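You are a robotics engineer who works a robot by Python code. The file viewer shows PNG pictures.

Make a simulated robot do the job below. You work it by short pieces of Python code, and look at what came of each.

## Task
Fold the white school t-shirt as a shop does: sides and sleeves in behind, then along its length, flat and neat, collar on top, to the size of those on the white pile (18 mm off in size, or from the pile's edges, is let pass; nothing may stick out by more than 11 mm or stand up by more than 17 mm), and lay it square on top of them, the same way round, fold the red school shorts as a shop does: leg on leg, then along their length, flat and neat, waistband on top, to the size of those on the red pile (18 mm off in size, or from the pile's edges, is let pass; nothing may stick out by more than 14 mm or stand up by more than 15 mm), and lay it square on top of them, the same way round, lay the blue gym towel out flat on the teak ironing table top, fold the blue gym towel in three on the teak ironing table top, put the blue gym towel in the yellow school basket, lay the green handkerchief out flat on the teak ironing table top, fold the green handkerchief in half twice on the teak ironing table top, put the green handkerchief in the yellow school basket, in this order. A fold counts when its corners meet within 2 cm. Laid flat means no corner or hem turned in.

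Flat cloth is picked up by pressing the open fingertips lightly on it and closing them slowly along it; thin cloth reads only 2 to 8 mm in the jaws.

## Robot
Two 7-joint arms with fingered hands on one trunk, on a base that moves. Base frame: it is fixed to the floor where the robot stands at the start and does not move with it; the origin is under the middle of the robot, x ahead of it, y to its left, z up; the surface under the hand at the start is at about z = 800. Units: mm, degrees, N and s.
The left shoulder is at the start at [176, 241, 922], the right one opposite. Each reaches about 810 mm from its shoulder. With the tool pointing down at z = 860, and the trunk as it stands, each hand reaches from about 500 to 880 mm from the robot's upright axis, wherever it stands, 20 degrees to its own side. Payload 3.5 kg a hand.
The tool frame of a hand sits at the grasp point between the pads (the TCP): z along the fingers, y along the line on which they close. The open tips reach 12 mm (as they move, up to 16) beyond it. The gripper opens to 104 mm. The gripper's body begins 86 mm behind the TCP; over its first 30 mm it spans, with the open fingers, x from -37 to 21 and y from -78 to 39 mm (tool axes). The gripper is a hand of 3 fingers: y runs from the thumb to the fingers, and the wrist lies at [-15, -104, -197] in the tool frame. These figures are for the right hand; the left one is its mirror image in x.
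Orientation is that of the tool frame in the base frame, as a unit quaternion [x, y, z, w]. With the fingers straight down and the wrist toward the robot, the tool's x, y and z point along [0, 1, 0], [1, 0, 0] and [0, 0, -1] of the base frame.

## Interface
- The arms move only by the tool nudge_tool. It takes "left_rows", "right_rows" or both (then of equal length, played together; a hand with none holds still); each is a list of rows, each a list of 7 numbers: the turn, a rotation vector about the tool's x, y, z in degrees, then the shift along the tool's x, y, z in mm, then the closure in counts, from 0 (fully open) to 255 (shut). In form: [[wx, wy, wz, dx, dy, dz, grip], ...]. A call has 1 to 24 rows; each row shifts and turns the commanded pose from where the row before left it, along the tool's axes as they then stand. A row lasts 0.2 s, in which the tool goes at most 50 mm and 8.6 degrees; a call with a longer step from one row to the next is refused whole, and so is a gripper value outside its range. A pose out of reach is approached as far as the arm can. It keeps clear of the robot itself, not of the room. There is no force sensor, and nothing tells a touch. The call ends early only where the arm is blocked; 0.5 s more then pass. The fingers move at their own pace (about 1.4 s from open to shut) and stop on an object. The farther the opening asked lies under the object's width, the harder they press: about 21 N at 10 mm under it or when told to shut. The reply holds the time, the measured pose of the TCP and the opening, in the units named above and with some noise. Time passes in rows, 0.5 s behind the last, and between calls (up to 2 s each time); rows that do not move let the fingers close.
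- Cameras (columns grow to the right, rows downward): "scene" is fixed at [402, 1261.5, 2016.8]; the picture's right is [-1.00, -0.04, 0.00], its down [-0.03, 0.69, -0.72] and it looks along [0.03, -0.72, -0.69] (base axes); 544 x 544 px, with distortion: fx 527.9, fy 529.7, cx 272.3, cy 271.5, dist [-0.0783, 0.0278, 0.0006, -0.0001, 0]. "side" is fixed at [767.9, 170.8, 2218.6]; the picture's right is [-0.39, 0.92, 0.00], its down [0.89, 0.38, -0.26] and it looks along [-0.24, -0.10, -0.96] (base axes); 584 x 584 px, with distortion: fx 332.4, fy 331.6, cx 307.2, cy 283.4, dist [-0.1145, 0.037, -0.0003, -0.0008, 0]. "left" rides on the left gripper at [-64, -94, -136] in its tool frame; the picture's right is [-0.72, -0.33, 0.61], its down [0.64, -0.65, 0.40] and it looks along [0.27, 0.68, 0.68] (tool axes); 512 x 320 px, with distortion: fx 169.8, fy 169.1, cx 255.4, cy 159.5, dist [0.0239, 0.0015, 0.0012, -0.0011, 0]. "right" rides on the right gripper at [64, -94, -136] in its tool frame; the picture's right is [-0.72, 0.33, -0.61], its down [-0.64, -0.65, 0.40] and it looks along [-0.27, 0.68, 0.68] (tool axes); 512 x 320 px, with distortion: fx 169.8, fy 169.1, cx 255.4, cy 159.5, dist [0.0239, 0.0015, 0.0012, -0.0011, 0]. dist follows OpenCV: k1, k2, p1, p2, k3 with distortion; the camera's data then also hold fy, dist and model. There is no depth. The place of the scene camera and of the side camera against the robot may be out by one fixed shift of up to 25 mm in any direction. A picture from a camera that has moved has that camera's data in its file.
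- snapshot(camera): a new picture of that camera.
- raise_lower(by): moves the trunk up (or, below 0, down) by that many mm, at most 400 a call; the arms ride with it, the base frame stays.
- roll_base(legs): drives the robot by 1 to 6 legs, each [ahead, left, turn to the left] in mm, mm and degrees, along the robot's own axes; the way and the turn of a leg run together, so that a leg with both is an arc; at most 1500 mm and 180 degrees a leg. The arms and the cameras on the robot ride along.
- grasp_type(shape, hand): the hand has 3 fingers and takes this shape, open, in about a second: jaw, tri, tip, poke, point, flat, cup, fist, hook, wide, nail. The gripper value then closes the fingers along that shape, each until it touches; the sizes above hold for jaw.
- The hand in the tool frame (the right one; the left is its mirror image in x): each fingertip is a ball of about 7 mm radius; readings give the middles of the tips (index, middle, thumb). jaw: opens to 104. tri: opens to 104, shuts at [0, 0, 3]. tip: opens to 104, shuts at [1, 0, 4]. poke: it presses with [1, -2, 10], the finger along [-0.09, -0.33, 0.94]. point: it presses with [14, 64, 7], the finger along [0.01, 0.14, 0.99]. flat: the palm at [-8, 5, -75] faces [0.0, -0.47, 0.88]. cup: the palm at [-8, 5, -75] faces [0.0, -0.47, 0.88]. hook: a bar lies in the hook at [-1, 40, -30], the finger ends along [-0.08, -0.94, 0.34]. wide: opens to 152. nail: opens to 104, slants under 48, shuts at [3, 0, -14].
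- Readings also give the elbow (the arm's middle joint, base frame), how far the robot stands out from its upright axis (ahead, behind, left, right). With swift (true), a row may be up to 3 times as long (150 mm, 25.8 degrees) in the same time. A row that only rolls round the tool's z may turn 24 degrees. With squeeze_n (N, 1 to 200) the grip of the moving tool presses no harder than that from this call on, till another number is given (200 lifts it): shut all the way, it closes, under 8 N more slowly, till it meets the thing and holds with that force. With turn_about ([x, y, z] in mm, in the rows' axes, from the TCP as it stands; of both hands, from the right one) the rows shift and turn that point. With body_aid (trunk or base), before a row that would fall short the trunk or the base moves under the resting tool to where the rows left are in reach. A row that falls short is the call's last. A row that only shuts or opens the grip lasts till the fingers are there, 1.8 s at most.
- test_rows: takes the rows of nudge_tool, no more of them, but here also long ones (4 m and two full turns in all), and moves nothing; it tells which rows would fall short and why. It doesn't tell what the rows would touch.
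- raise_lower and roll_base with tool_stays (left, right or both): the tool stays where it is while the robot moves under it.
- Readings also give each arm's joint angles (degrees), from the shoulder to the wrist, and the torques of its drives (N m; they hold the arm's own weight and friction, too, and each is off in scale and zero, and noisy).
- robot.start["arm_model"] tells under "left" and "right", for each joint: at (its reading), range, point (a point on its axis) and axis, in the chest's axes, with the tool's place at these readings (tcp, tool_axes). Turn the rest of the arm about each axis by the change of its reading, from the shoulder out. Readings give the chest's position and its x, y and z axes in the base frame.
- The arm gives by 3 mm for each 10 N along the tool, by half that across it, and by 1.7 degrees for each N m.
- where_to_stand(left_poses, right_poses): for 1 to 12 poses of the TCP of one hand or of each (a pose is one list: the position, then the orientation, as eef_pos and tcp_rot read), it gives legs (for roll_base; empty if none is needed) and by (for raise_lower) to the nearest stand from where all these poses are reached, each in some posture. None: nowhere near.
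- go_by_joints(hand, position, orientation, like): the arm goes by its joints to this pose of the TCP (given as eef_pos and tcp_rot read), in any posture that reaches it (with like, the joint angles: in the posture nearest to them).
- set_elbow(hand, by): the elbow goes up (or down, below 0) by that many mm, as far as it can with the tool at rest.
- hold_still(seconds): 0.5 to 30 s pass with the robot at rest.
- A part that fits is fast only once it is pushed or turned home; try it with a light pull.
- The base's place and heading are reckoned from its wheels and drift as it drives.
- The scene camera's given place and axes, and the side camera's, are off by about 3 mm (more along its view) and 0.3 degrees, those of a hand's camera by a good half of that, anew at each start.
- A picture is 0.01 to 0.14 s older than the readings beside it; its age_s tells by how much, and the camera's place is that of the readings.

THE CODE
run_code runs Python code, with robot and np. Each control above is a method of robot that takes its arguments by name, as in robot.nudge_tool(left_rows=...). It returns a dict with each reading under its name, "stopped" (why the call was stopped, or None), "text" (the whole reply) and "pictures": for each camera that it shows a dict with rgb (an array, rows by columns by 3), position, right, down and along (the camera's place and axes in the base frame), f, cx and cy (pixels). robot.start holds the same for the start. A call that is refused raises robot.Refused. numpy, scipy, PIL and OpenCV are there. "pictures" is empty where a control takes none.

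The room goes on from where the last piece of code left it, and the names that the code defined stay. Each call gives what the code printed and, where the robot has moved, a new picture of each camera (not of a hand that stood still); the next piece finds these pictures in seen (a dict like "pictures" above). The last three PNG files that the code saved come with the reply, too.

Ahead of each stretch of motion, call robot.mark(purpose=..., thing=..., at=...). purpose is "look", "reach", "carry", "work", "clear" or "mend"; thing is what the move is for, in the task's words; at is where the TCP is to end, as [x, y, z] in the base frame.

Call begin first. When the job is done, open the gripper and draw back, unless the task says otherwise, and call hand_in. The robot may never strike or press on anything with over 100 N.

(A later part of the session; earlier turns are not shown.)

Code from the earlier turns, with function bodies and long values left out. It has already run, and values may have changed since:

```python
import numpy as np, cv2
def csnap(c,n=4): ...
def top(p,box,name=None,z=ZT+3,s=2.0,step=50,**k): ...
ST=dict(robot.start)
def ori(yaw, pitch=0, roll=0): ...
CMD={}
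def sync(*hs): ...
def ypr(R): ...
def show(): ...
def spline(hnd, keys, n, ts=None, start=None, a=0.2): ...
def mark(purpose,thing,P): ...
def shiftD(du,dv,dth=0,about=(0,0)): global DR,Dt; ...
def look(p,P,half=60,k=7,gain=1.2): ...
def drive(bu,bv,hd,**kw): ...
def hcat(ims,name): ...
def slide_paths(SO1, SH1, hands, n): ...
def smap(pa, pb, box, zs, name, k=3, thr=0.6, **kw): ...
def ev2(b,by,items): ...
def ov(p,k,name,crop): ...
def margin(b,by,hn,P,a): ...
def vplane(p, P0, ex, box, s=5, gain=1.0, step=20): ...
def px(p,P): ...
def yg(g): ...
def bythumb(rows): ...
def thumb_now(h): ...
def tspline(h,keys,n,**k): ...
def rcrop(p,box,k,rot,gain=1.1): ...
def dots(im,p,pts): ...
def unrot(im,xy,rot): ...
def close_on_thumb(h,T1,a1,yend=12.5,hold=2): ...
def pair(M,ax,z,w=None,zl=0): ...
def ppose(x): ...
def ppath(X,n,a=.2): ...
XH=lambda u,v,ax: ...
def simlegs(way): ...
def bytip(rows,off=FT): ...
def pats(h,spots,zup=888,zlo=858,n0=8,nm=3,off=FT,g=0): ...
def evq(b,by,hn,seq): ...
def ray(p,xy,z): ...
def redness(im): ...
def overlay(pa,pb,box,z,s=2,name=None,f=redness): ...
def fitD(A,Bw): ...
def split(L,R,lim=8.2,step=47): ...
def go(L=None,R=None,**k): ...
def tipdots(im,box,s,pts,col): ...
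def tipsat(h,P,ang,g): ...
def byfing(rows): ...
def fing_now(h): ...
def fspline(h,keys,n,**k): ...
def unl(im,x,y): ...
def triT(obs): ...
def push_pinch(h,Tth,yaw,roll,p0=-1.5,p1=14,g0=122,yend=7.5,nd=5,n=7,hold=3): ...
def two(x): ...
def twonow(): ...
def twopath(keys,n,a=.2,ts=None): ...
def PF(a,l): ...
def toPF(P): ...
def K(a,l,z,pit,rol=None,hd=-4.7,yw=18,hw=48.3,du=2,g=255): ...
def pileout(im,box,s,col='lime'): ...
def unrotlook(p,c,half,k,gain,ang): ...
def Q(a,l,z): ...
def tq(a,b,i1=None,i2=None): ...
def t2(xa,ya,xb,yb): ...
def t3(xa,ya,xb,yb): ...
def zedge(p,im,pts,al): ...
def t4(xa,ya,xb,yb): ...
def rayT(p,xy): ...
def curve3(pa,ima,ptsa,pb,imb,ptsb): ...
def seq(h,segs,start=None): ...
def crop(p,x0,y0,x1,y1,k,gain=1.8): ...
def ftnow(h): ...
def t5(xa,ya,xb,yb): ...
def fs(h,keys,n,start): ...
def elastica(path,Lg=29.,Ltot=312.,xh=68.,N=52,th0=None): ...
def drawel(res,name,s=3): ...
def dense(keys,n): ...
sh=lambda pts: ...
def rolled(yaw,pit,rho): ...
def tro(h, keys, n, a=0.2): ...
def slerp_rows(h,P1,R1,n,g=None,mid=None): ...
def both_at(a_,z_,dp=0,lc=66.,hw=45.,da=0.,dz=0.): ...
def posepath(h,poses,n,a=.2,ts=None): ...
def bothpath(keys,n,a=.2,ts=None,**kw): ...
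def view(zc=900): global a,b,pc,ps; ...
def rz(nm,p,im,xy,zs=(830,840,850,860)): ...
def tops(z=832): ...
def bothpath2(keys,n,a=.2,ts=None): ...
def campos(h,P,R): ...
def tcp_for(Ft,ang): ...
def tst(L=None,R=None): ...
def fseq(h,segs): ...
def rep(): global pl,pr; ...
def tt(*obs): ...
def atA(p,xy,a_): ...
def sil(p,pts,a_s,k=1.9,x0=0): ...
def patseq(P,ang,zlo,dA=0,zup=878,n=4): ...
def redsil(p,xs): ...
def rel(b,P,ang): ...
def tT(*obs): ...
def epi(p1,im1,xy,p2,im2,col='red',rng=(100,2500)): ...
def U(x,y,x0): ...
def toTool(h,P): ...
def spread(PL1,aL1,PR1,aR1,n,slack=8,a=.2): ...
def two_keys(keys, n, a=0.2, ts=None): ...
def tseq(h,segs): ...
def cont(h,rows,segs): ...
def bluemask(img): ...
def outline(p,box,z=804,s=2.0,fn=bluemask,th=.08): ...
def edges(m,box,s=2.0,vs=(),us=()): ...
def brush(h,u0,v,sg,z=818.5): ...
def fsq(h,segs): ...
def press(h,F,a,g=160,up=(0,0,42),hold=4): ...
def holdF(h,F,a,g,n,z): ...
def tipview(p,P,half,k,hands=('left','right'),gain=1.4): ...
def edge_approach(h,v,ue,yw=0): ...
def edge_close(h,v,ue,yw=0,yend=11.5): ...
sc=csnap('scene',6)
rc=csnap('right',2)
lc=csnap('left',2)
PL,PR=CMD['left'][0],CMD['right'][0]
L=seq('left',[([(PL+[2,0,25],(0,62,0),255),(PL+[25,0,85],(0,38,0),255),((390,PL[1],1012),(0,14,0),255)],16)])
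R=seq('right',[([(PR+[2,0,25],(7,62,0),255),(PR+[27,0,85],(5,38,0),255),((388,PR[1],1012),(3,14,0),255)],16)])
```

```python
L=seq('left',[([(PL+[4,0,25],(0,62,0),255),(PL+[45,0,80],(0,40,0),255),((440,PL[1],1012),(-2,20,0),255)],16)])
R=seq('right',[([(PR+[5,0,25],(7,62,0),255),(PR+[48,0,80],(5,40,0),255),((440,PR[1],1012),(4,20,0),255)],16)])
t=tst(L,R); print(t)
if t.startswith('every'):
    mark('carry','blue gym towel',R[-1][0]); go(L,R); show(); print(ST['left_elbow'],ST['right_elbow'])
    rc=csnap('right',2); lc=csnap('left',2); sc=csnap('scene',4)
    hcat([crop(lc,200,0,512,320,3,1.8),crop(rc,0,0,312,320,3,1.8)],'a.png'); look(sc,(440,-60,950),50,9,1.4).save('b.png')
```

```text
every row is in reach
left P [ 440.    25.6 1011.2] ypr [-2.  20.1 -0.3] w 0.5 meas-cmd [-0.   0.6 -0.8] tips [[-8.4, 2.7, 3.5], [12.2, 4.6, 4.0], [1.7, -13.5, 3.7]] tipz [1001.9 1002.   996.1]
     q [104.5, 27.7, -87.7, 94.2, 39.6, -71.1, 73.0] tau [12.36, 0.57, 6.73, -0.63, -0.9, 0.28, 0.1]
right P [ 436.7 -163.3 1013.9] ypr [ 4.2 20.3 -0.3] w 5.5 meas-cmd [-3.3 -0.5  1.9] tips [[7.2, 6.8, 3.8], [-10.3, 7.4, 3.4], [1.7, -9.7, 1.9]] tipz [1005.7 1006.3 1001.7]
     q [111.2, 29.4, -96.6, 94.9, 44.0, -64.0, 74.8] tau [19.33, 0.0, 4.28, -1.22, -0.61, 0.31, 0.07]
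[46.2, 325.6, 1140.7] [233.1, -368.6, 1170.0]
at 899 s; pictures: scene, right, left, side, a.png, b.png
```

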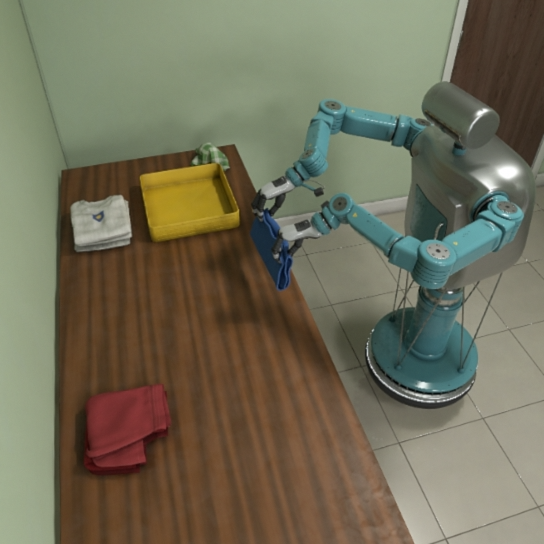

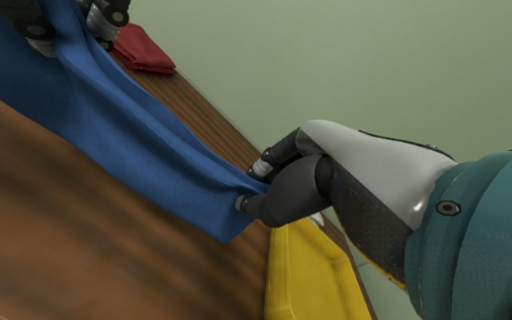

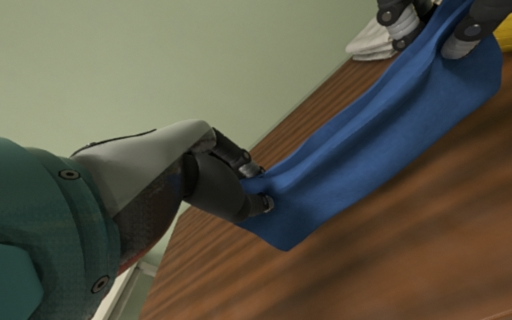

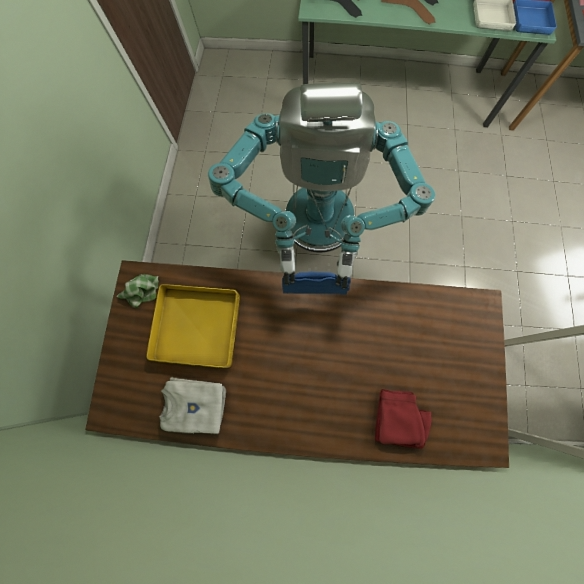

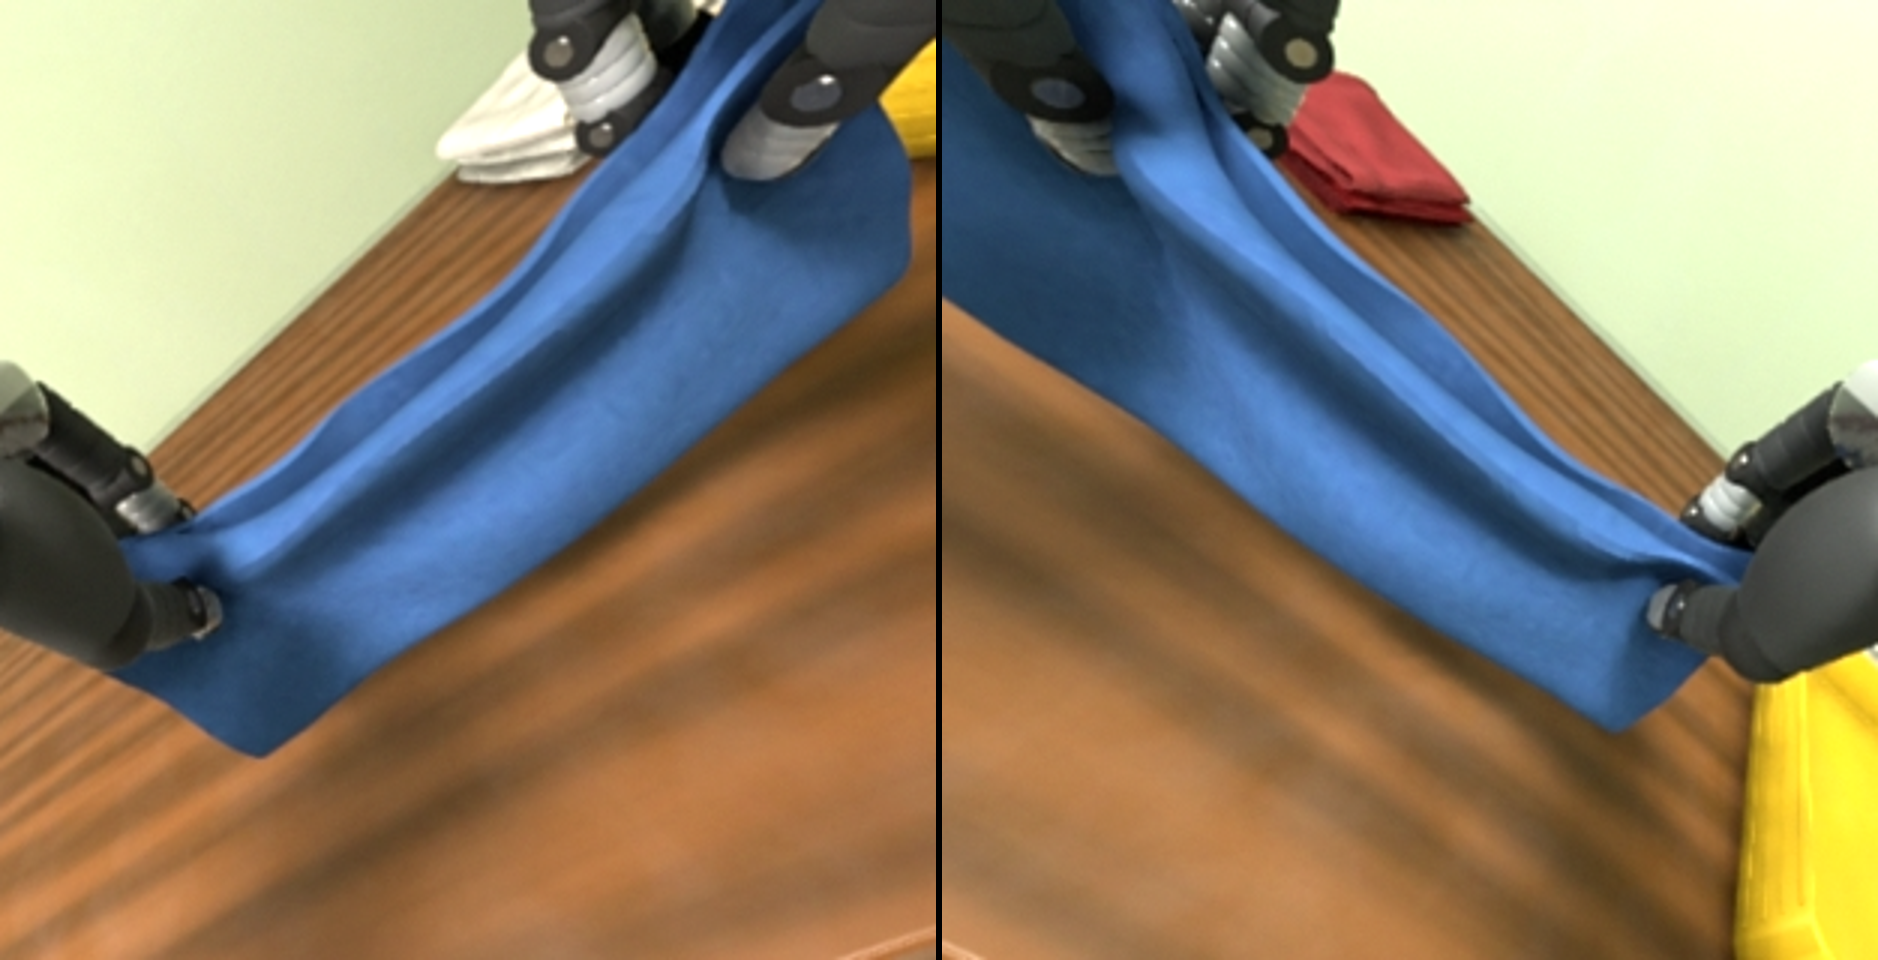

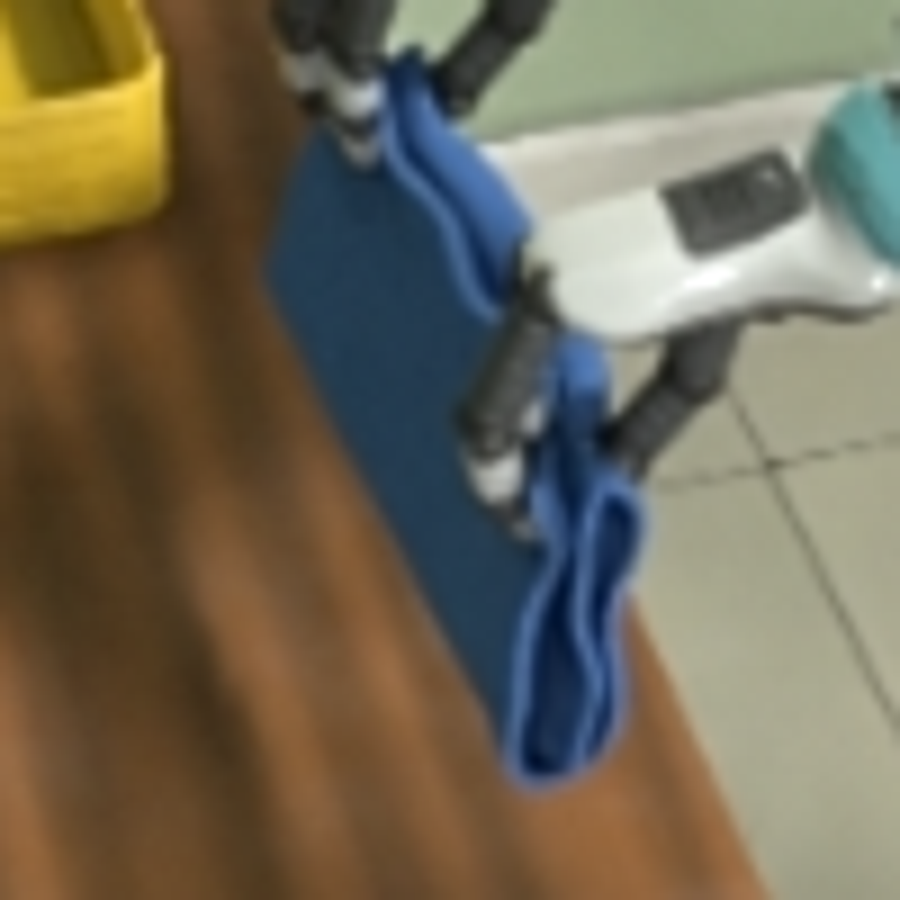

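```python
mark('carry','blue gym towel',(725,-657,1012))
r=drive(50,-557,0); print(r['stopped']); show()
sc=csnap('scene',6); sd=csnap('side',6); rc=csnap('right',3); lc=csnap('left',3)
hcat([tipview(sc,(720,-560,960),45,10),tipview(sd,(700,-560,930),50,9)],'a.png')
bb=(440,820,-760,-370)
hcat([top(lc,bb,None,z=871,s=2.3,gain=1.3,step=20),top(rc,bb,None,z=871,s=2.3,gain=1.3,step=20)],'b.png')
```

```text
base [  53.3 -557.1   -0.5] t 902.4
None
left P [ 724.1 -470.9 1010.8] ypr [-2.2 20.2 -0.3] w 0.0 meas-cmd [0. 0. 0.] tips [[-7.6, 3.5, 4.2], [12.2, 4.6, 4.0], [1.7, -13.5, 3.7]] tipz [1001.1 1001.6  995.7]
     q [104.5, 27.7, -87.8, 94.2, 39.5, -71.1, 73.0] tau [12.55, 0.42, 6.89, -0.27, -0.86, 0.32, 0.06]
right P [ 722.9 -659.4 1013. ] ypr [ 4.1 20.4 -0.4] w 3.3 meas-cmd [0. 0. 0.] tips [[4.4, 7.5, 3.8], [-10.9, 7.2, 3.5], [0.0, -11.6, 2.6]] tipz [1005.  1005.3  999.5]
     q [111.2, 29.5, -96.6, 94.9, 43.9, -63.9, 74.7] tau [20.11, -0.75, 4.18, -0.88, -0.62, 0.02, 0.2]
at 902 s; pictures: scene, right, left, side, a.png, b.png
```

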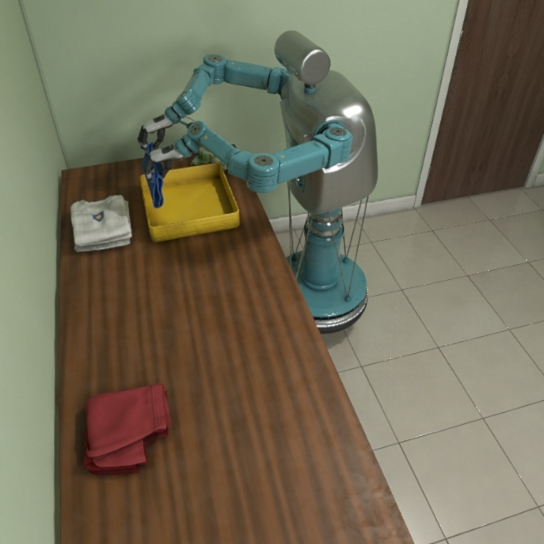

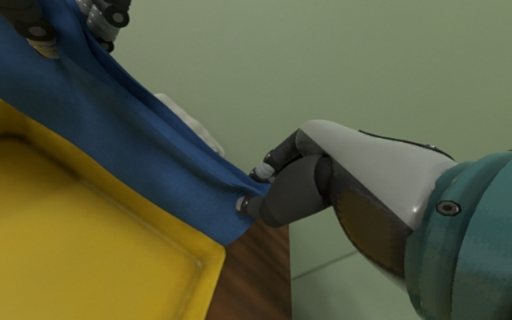

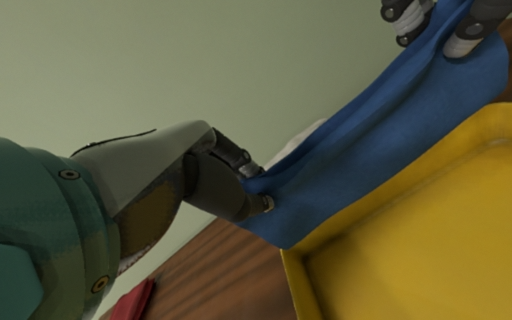

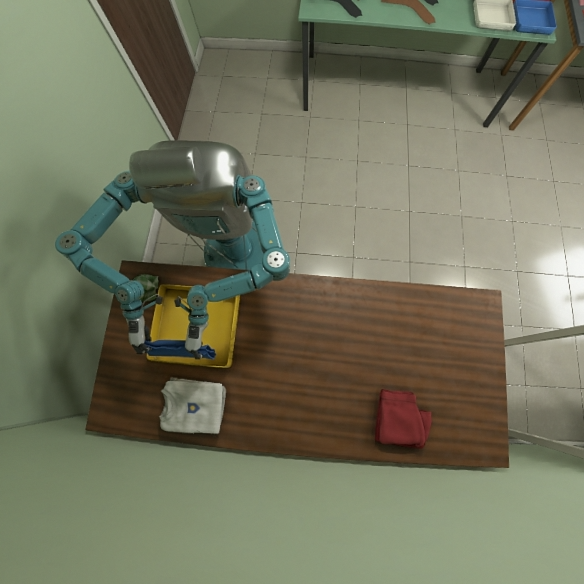

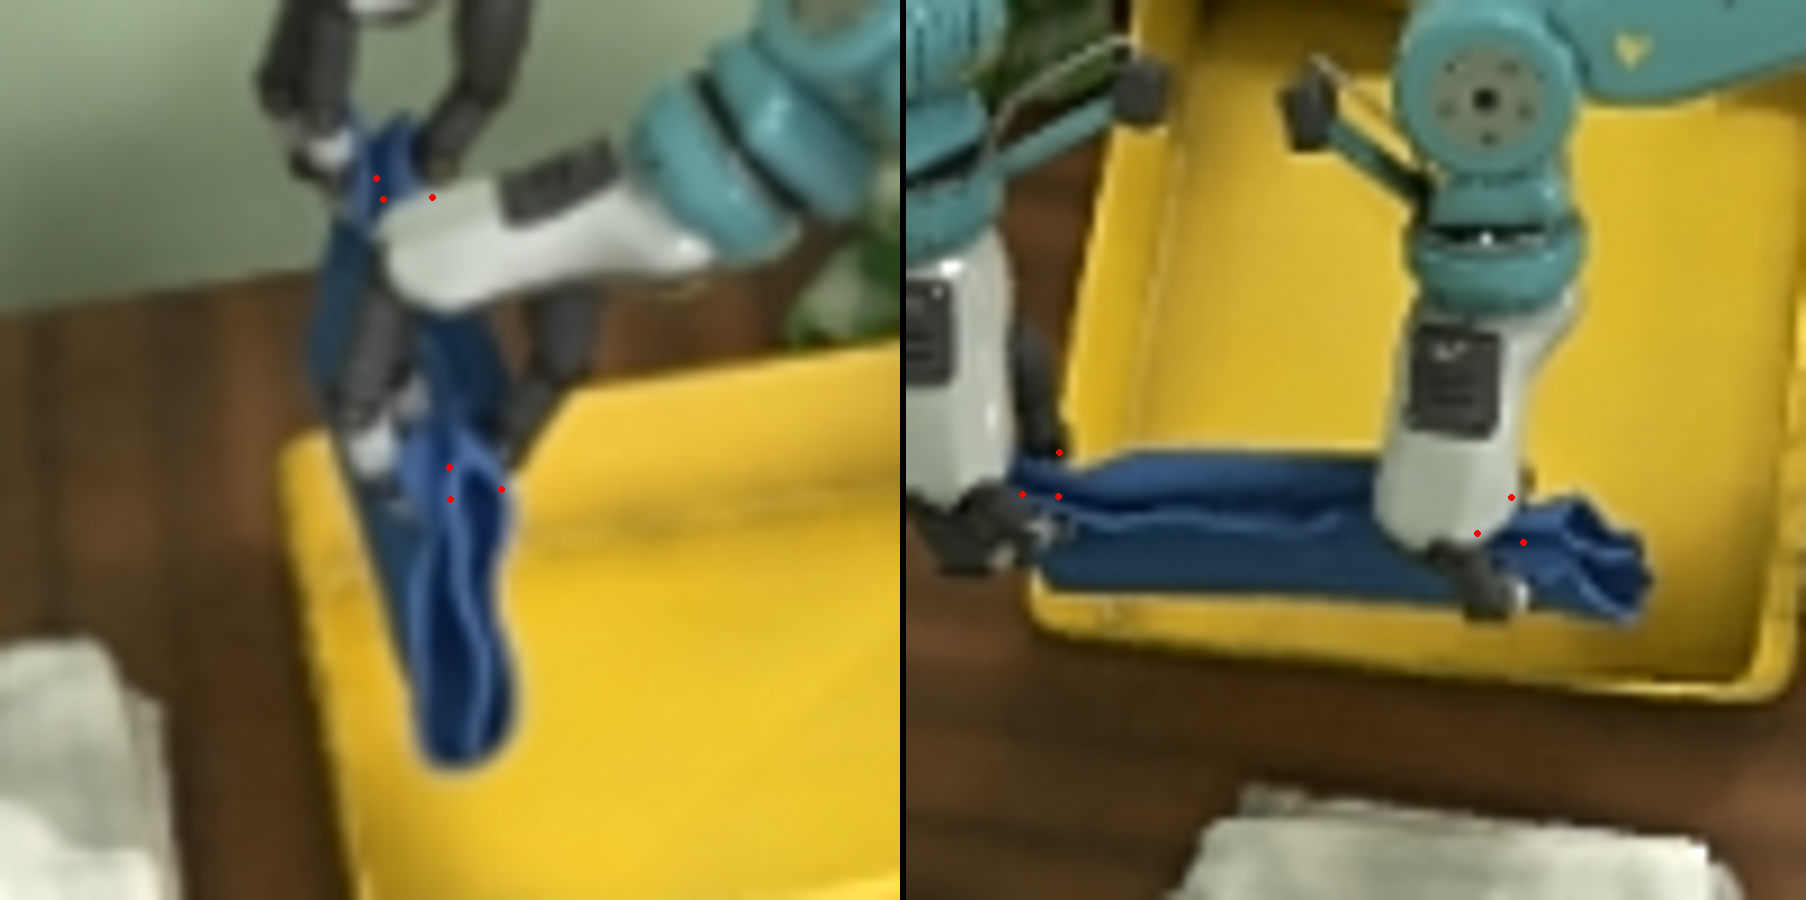

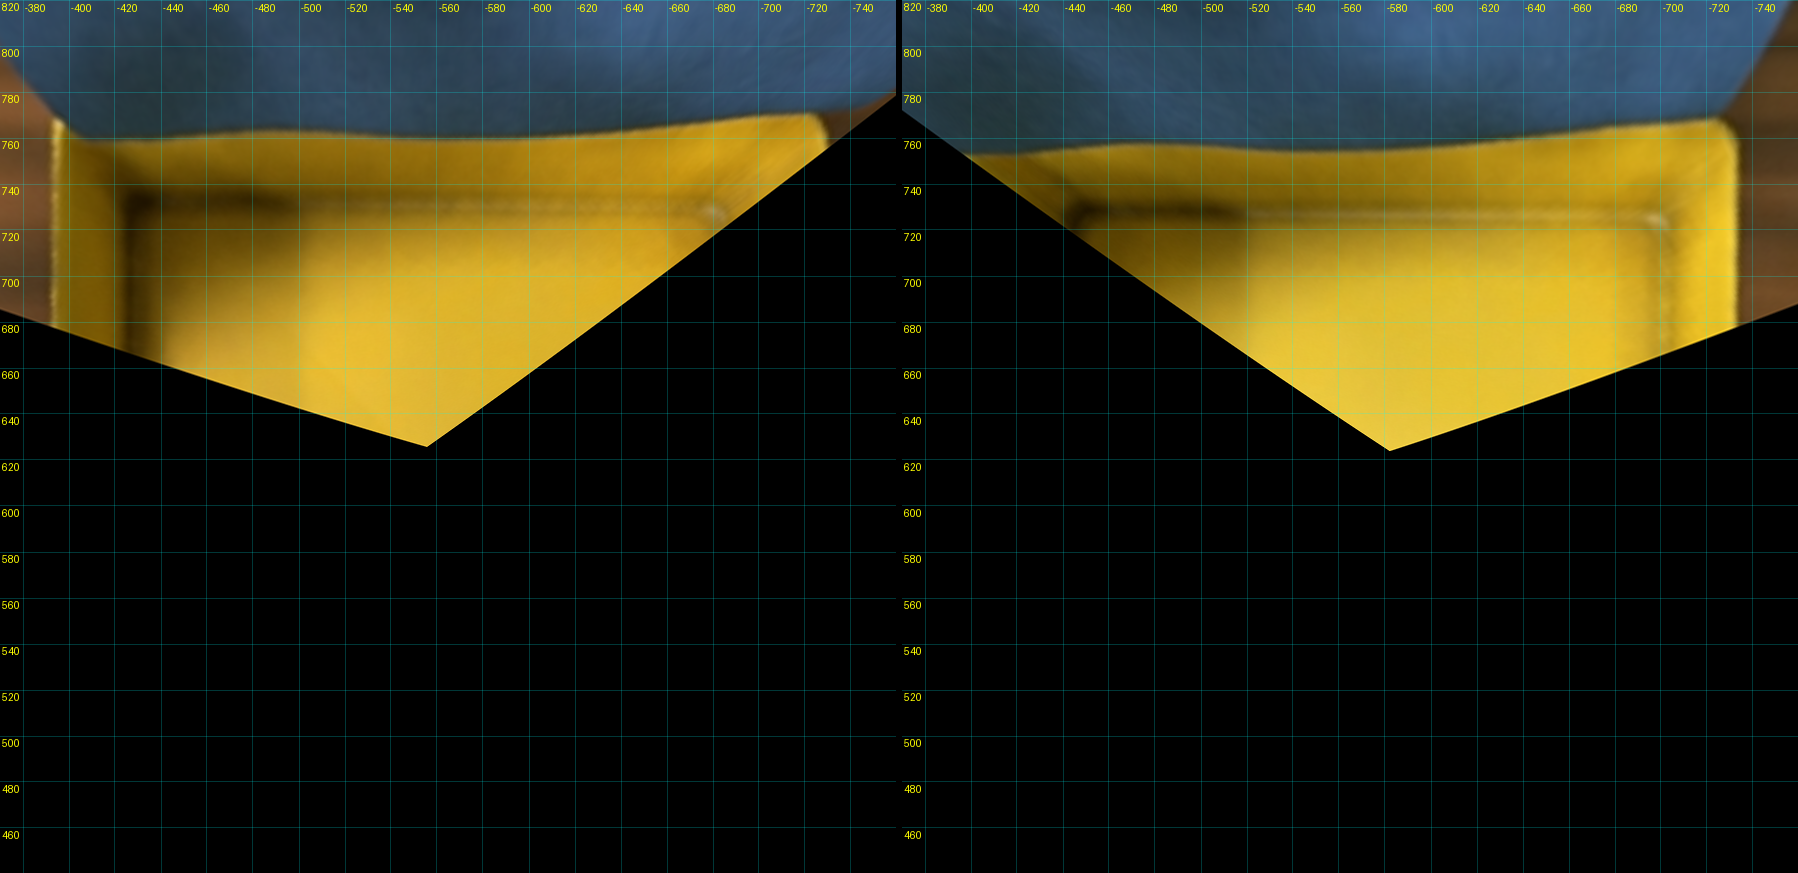

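```python
def planeobs(p,u,v,z): return (p,px(p,(u,v,z)))
for (a,b_) in (((728,-680),(725,-700)),((733,-426),(728,-446))):
    print(triT([planeobs(lc,*a,871),planeobs(rc,*b_,871)]))
il=crop(lc,240,40,512,280,3,1.8); ir=crop(rc,0,40,272,280,3,1.8)
hcat([il,ir],'a.png')
isc=look(sc,(720,-560,960),45,10)
print('bottom left',tT((lc,il,(287-240)*3,(249-40)*3),(sc,isc,455,772)))
```

```text
(array([ 779.37653304, -735.21399334,  783.22229043]), [1.6, 1.6])
(array([ 779.74205076, -391.17918979,  791.48270555]), [2.7, 2.7])
bottom left ([738.7, -429.8, 912.9], [7.8, 7.8])
at 902 s; pictures: a.png
```

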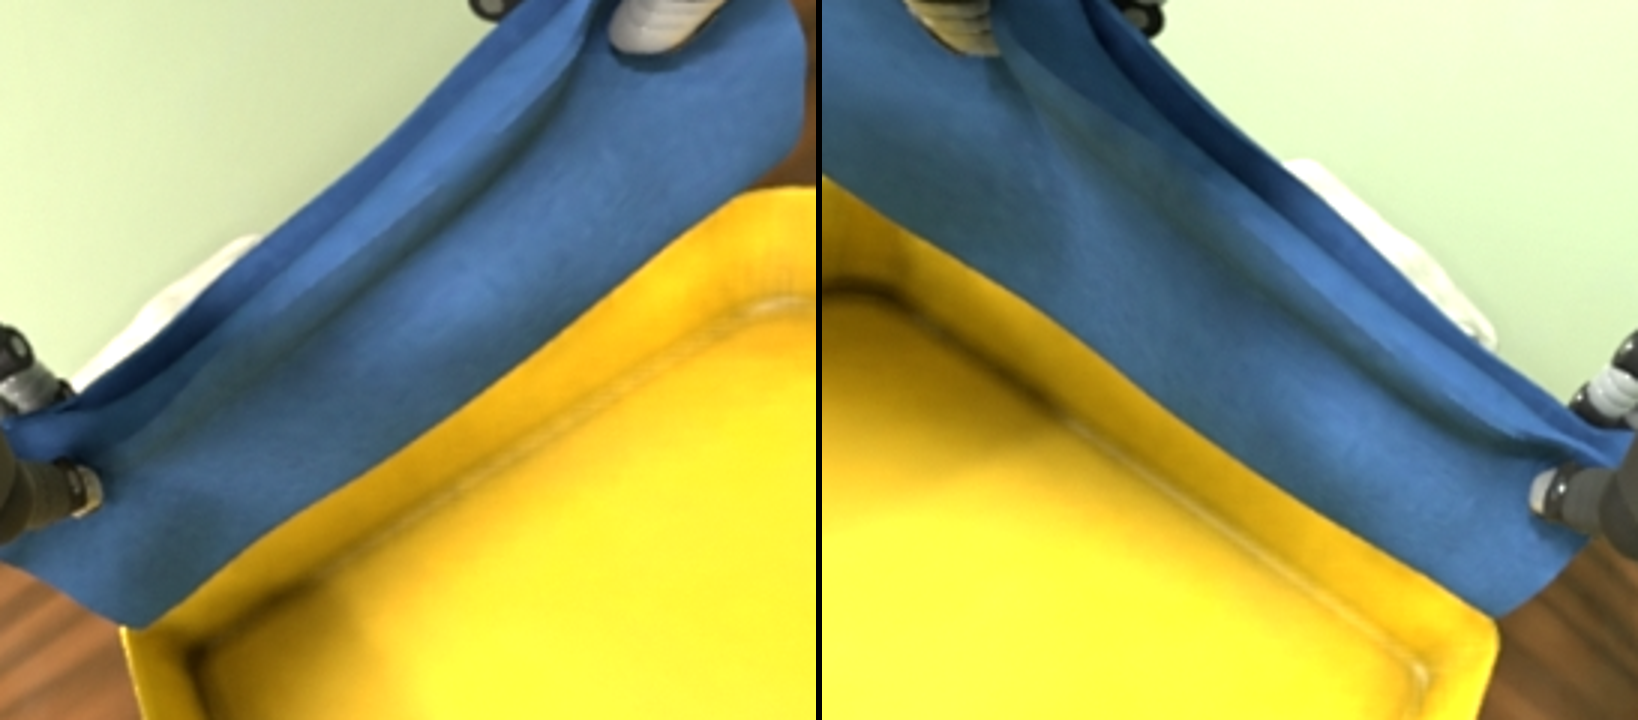

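```python
shiftD(12,0); sync(); show()
vl,vr=-470,-658
ks=[(735,935,20),(730,905,20),(712,878,22),(680,848,24),(648,832,25)]
L=spline('left',[(np.array([u,vl,z]),(-2,p,0),255) for u,z,p in ks],20,a=.2); R=spline('right',[(np.array([u,vr,z]),(4,p,0),255) for u,z,p in ks],20,a=.2)
t=tst(L,R); print(t, campos('left',*L[-1][:2]).round())
if t.startswith('every'):
    mark('carry','blue gym towel',R[-1][0]); go(L,R); show(); print(ST['left_elbow'],ST['right_elbow'])
    sc=csnap('scene',6); sd=csnap('side',6); rc=csnap('right',3); lc=csnap('left',3)
    hcat([tipview(sc,(660,-560,840),45,10,gain=1.2),top(sd,(540,800,-740,-380),None,z=815,s=2.6,gain=1.2,step=20)],'a.png')
    hcat([crop(lc,200,0,512,320,3,1.5),crop(rc,0,0,312,320,3,1.5)],'b.png')
```

```text
left P [ 736.1 -470.9 1010.8] ypr [-2.2 20.2 -0.3] w 0.0 meas-cmd [0. 0. 0.] tips [[-7.6, 3.5, 4.2], [12.2, 4.6, 4.0], [1.7, -13.5, 3.7]] tipz [1001.1 1001.6  995.7]
     q [104.5, 27.7, -87.8, 94.2, 39.5, -71.1, 73.0] tau [12.55, 0.42, 6.89, -0.27, -0.86, 0.32, 0.06]
right P [ 734.9 -659.4 1013. ] ypr [ 4.1 20.4 -0.4] w 3.3 meas-cmd [0. 0. 0.] tips [[4.4, 7.5, 3.8], [-10.9, 7.2, 3.5], [0.0, -11.6, 2.6]] tipz [1005.  1005.3  999.5]
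     q [111.2, 29.5, -96.6, 94.9, 43.9, -63.9, 74.7] tau [20.11, -0.75, 4.18, -0.88, -0.62, 0.02, 0.2]
every row is in reach [ 503. -529.  916.]
left P [ 649.1 -470.5  833.3] ypr [-1.8 25.1 -0. ] w 0.0 meas-cmd [ 1.1 -0.5  1.3] tips [[-5.0, 3.9, 4.1], [10.0, 4.9, 4.2], [1.7, -12.4, 3.6]] tipz [824.2 824.6 817.8]
     q [82.2, 32.1, -99.1, 110.8, 4.0, -76.4, 96.1] tau [10.44, 1.22, 5.79, 1.31, -0.76, -0.23, 0.04]
right P [ 646.7 -658.2  832.1] ypr [ 4.2 25.  -0.1] w 3.0 meas-cmd [-1.3 -0.2  0.1] tips [[4.4, 7.5, 3.8], [-10.9, 7.2, 3.5], [0.0, -11.6, 2.6]] tipz [824.8 825.  817.8]
     q [88.3, 33.2, -106.2, 111.5, 5.2, -72.0, 100.1] tau [16.93, -0.07, 3.65, 1.68, -0.53, -0.32, 0.14]
[429.0, -61.6, 1034.7] [634.2, -793.0, 1055.6]
at 908 s; pictures: scene, right, left, side, a.png, b.png
```

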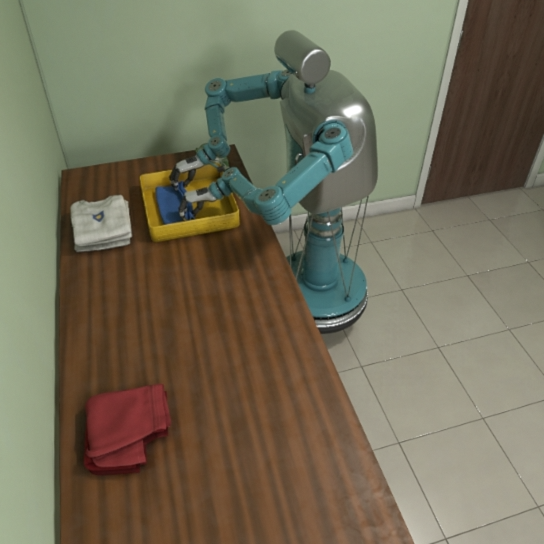

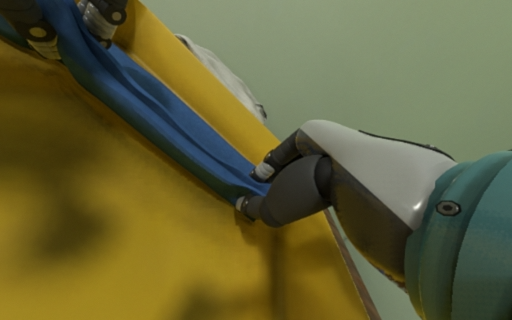

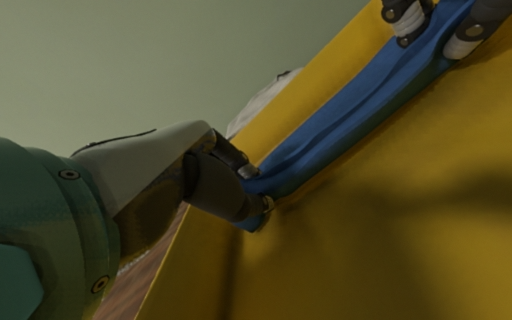

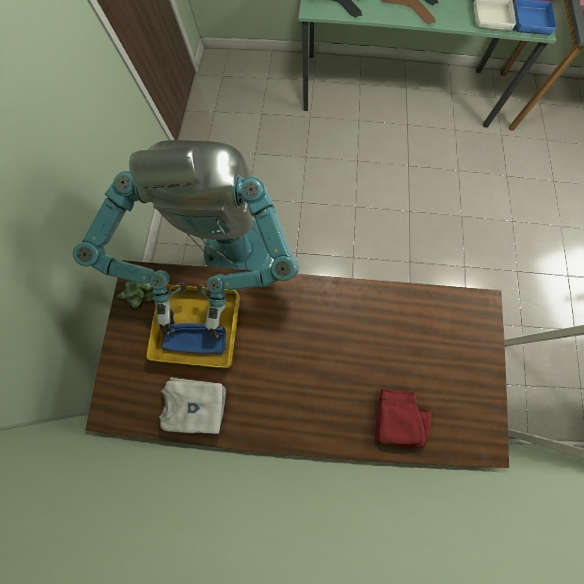

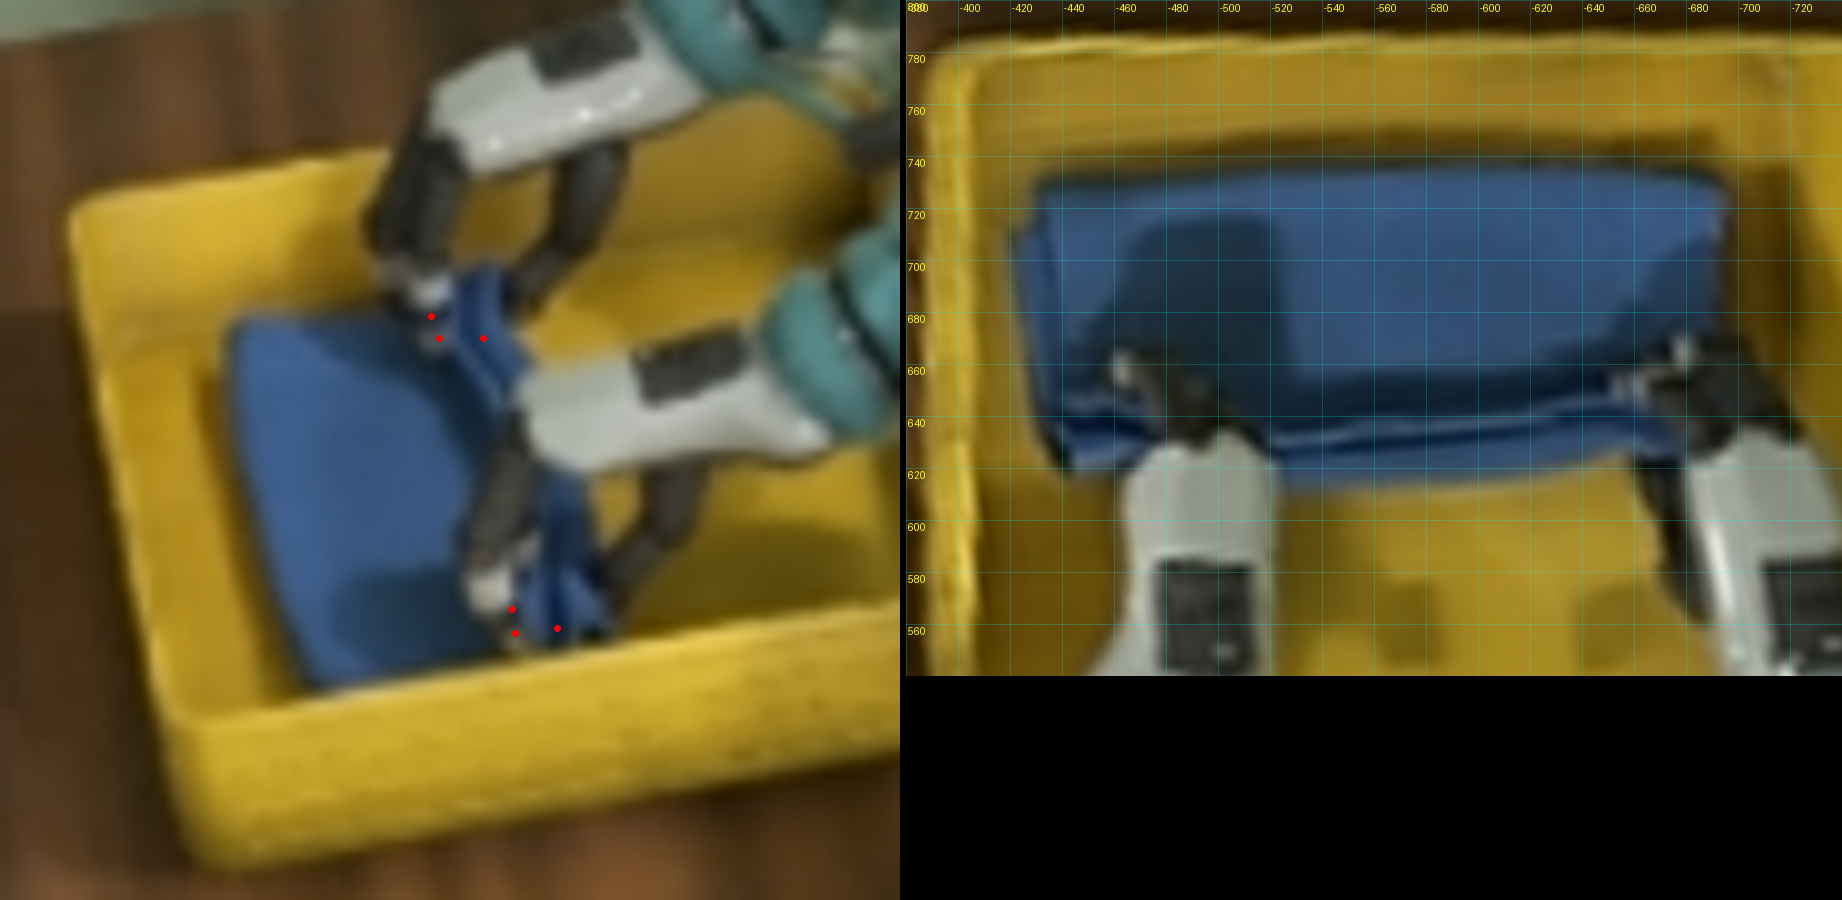

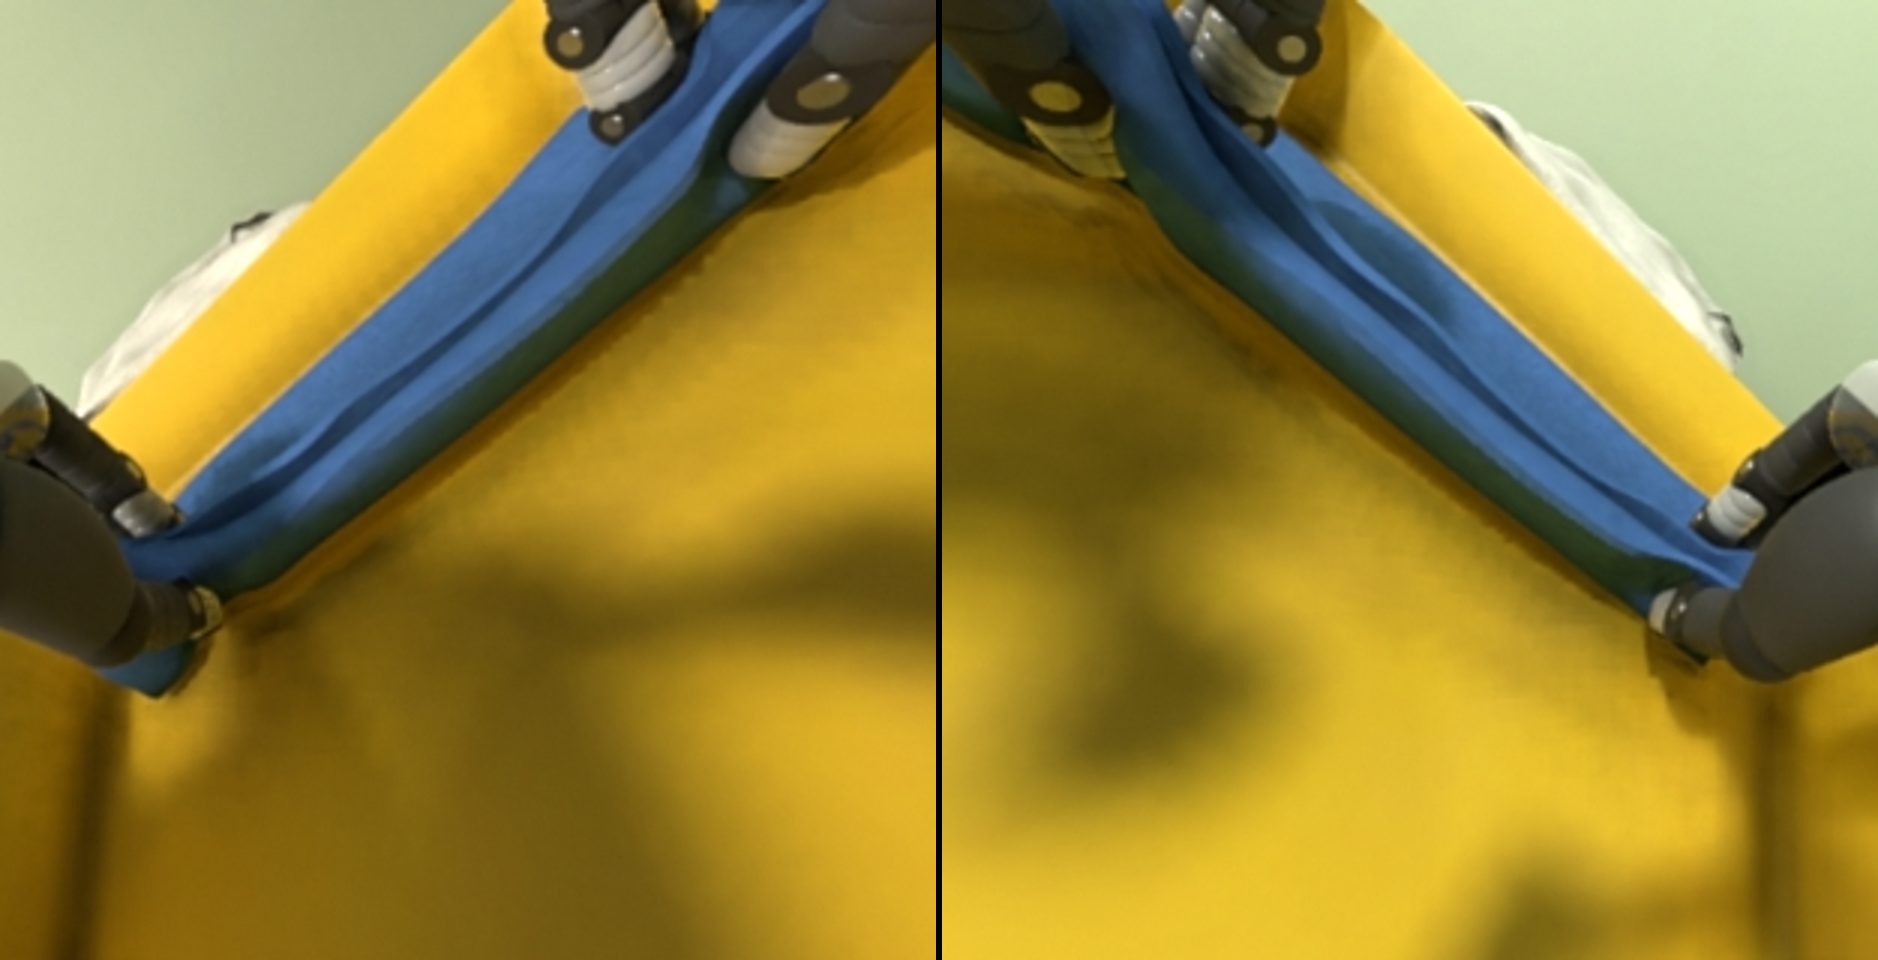

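```python
sync()
def release(h,yw):
    F=fing_now(h)
    return fsq(h,[([(F+[0,0,-2],(yw,20,0),212),(F+[-1,0,-4],(yw,11,0),165),(F+[-2,0,-5],(yw,3,0),112)],7,0),([(F+[-3,0,8],(yw,2,0),112),(F+[-8,0,45],(yw,2,0),112)],4,.2)])
L=release('left',-2); R=release('right',4)
print([np.round(tipsat('left',l[0],ypr(l[1]),l[2])[2][[0,2]]).tolist() for l in L])
t=tst(L,R); print(t)
if t.startswith('every'):
    mark('clear','blue gym towel',R[-1][0]); go(L,R); show(); print(ST['left_elbow'],ST['right_elbow'])
    sc=csnap('scene',6); sd=csnap('side',6); rc=csnap('right',3); lc=csnap('left',3)
    hcat([tipview(sc,(660,-560,840),45,10,gain=1.2),top(sd,(540,800,-740,-380),None,z=815,s=2.6,gain=1.2,step=20)],'a.png')
    hcat([crop(lc,200,0,512,320,3,1.5),crop(rc,0,0,312,320,3,1.5)],'b.png')
```

```text
[[632.0, 822.0], [624.0, 820.0], [616.0, 819.0], [609.0, 820.0], [601.0, 821.0], [591.0, 822.0], [581.0, 825.0], [580.0, 836.0], [579.0, 851.0], [577.0, 867.0], [575.0, 876.0]]
every row is in reach
left P [ 611.6 -470.1  879.3] ypr [-2.  2. -0.] w 57.2 meas-cmd [-1.2 -0.7 -1.4] tips [[-6.2, 36.1, 4.2], [11.1, 36.4, 3.7], [-1.0, -37.2, 3.6]] tipz [869.4 869.9 867.4]
     q [93.6, 32.6, -91.0, 111.9, 43.2, -80.6, 82.1] tau [11.73, 1.17, 6.72, 0.57, -0.54, 0.07, 0.05]
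right P [ 610.8 -660.3  880.1] ypr [3.6 1.7 0.4] w 56.5 meas-cmd [ 0.4 -0.1  0.6] tips [[5.8, 36.6, 4.1], [-10.0, 36.2, 3.9], [-1.2, -37.0, 2.9]] tipz [870.1 870.2 869.1]
     q [101.1, 33.9, -99.6, 112.1, 47.1, -73.0, 83.6] tau [18.03, -1.06, 4.23, 0.29, -0.41, 0.05, 0.08]
[438.8, -55.8, 1092.2] [641.0, -794.1, 1118.7]
at 910 s; pictures: scene, right, left, side, a.png, b.png
```

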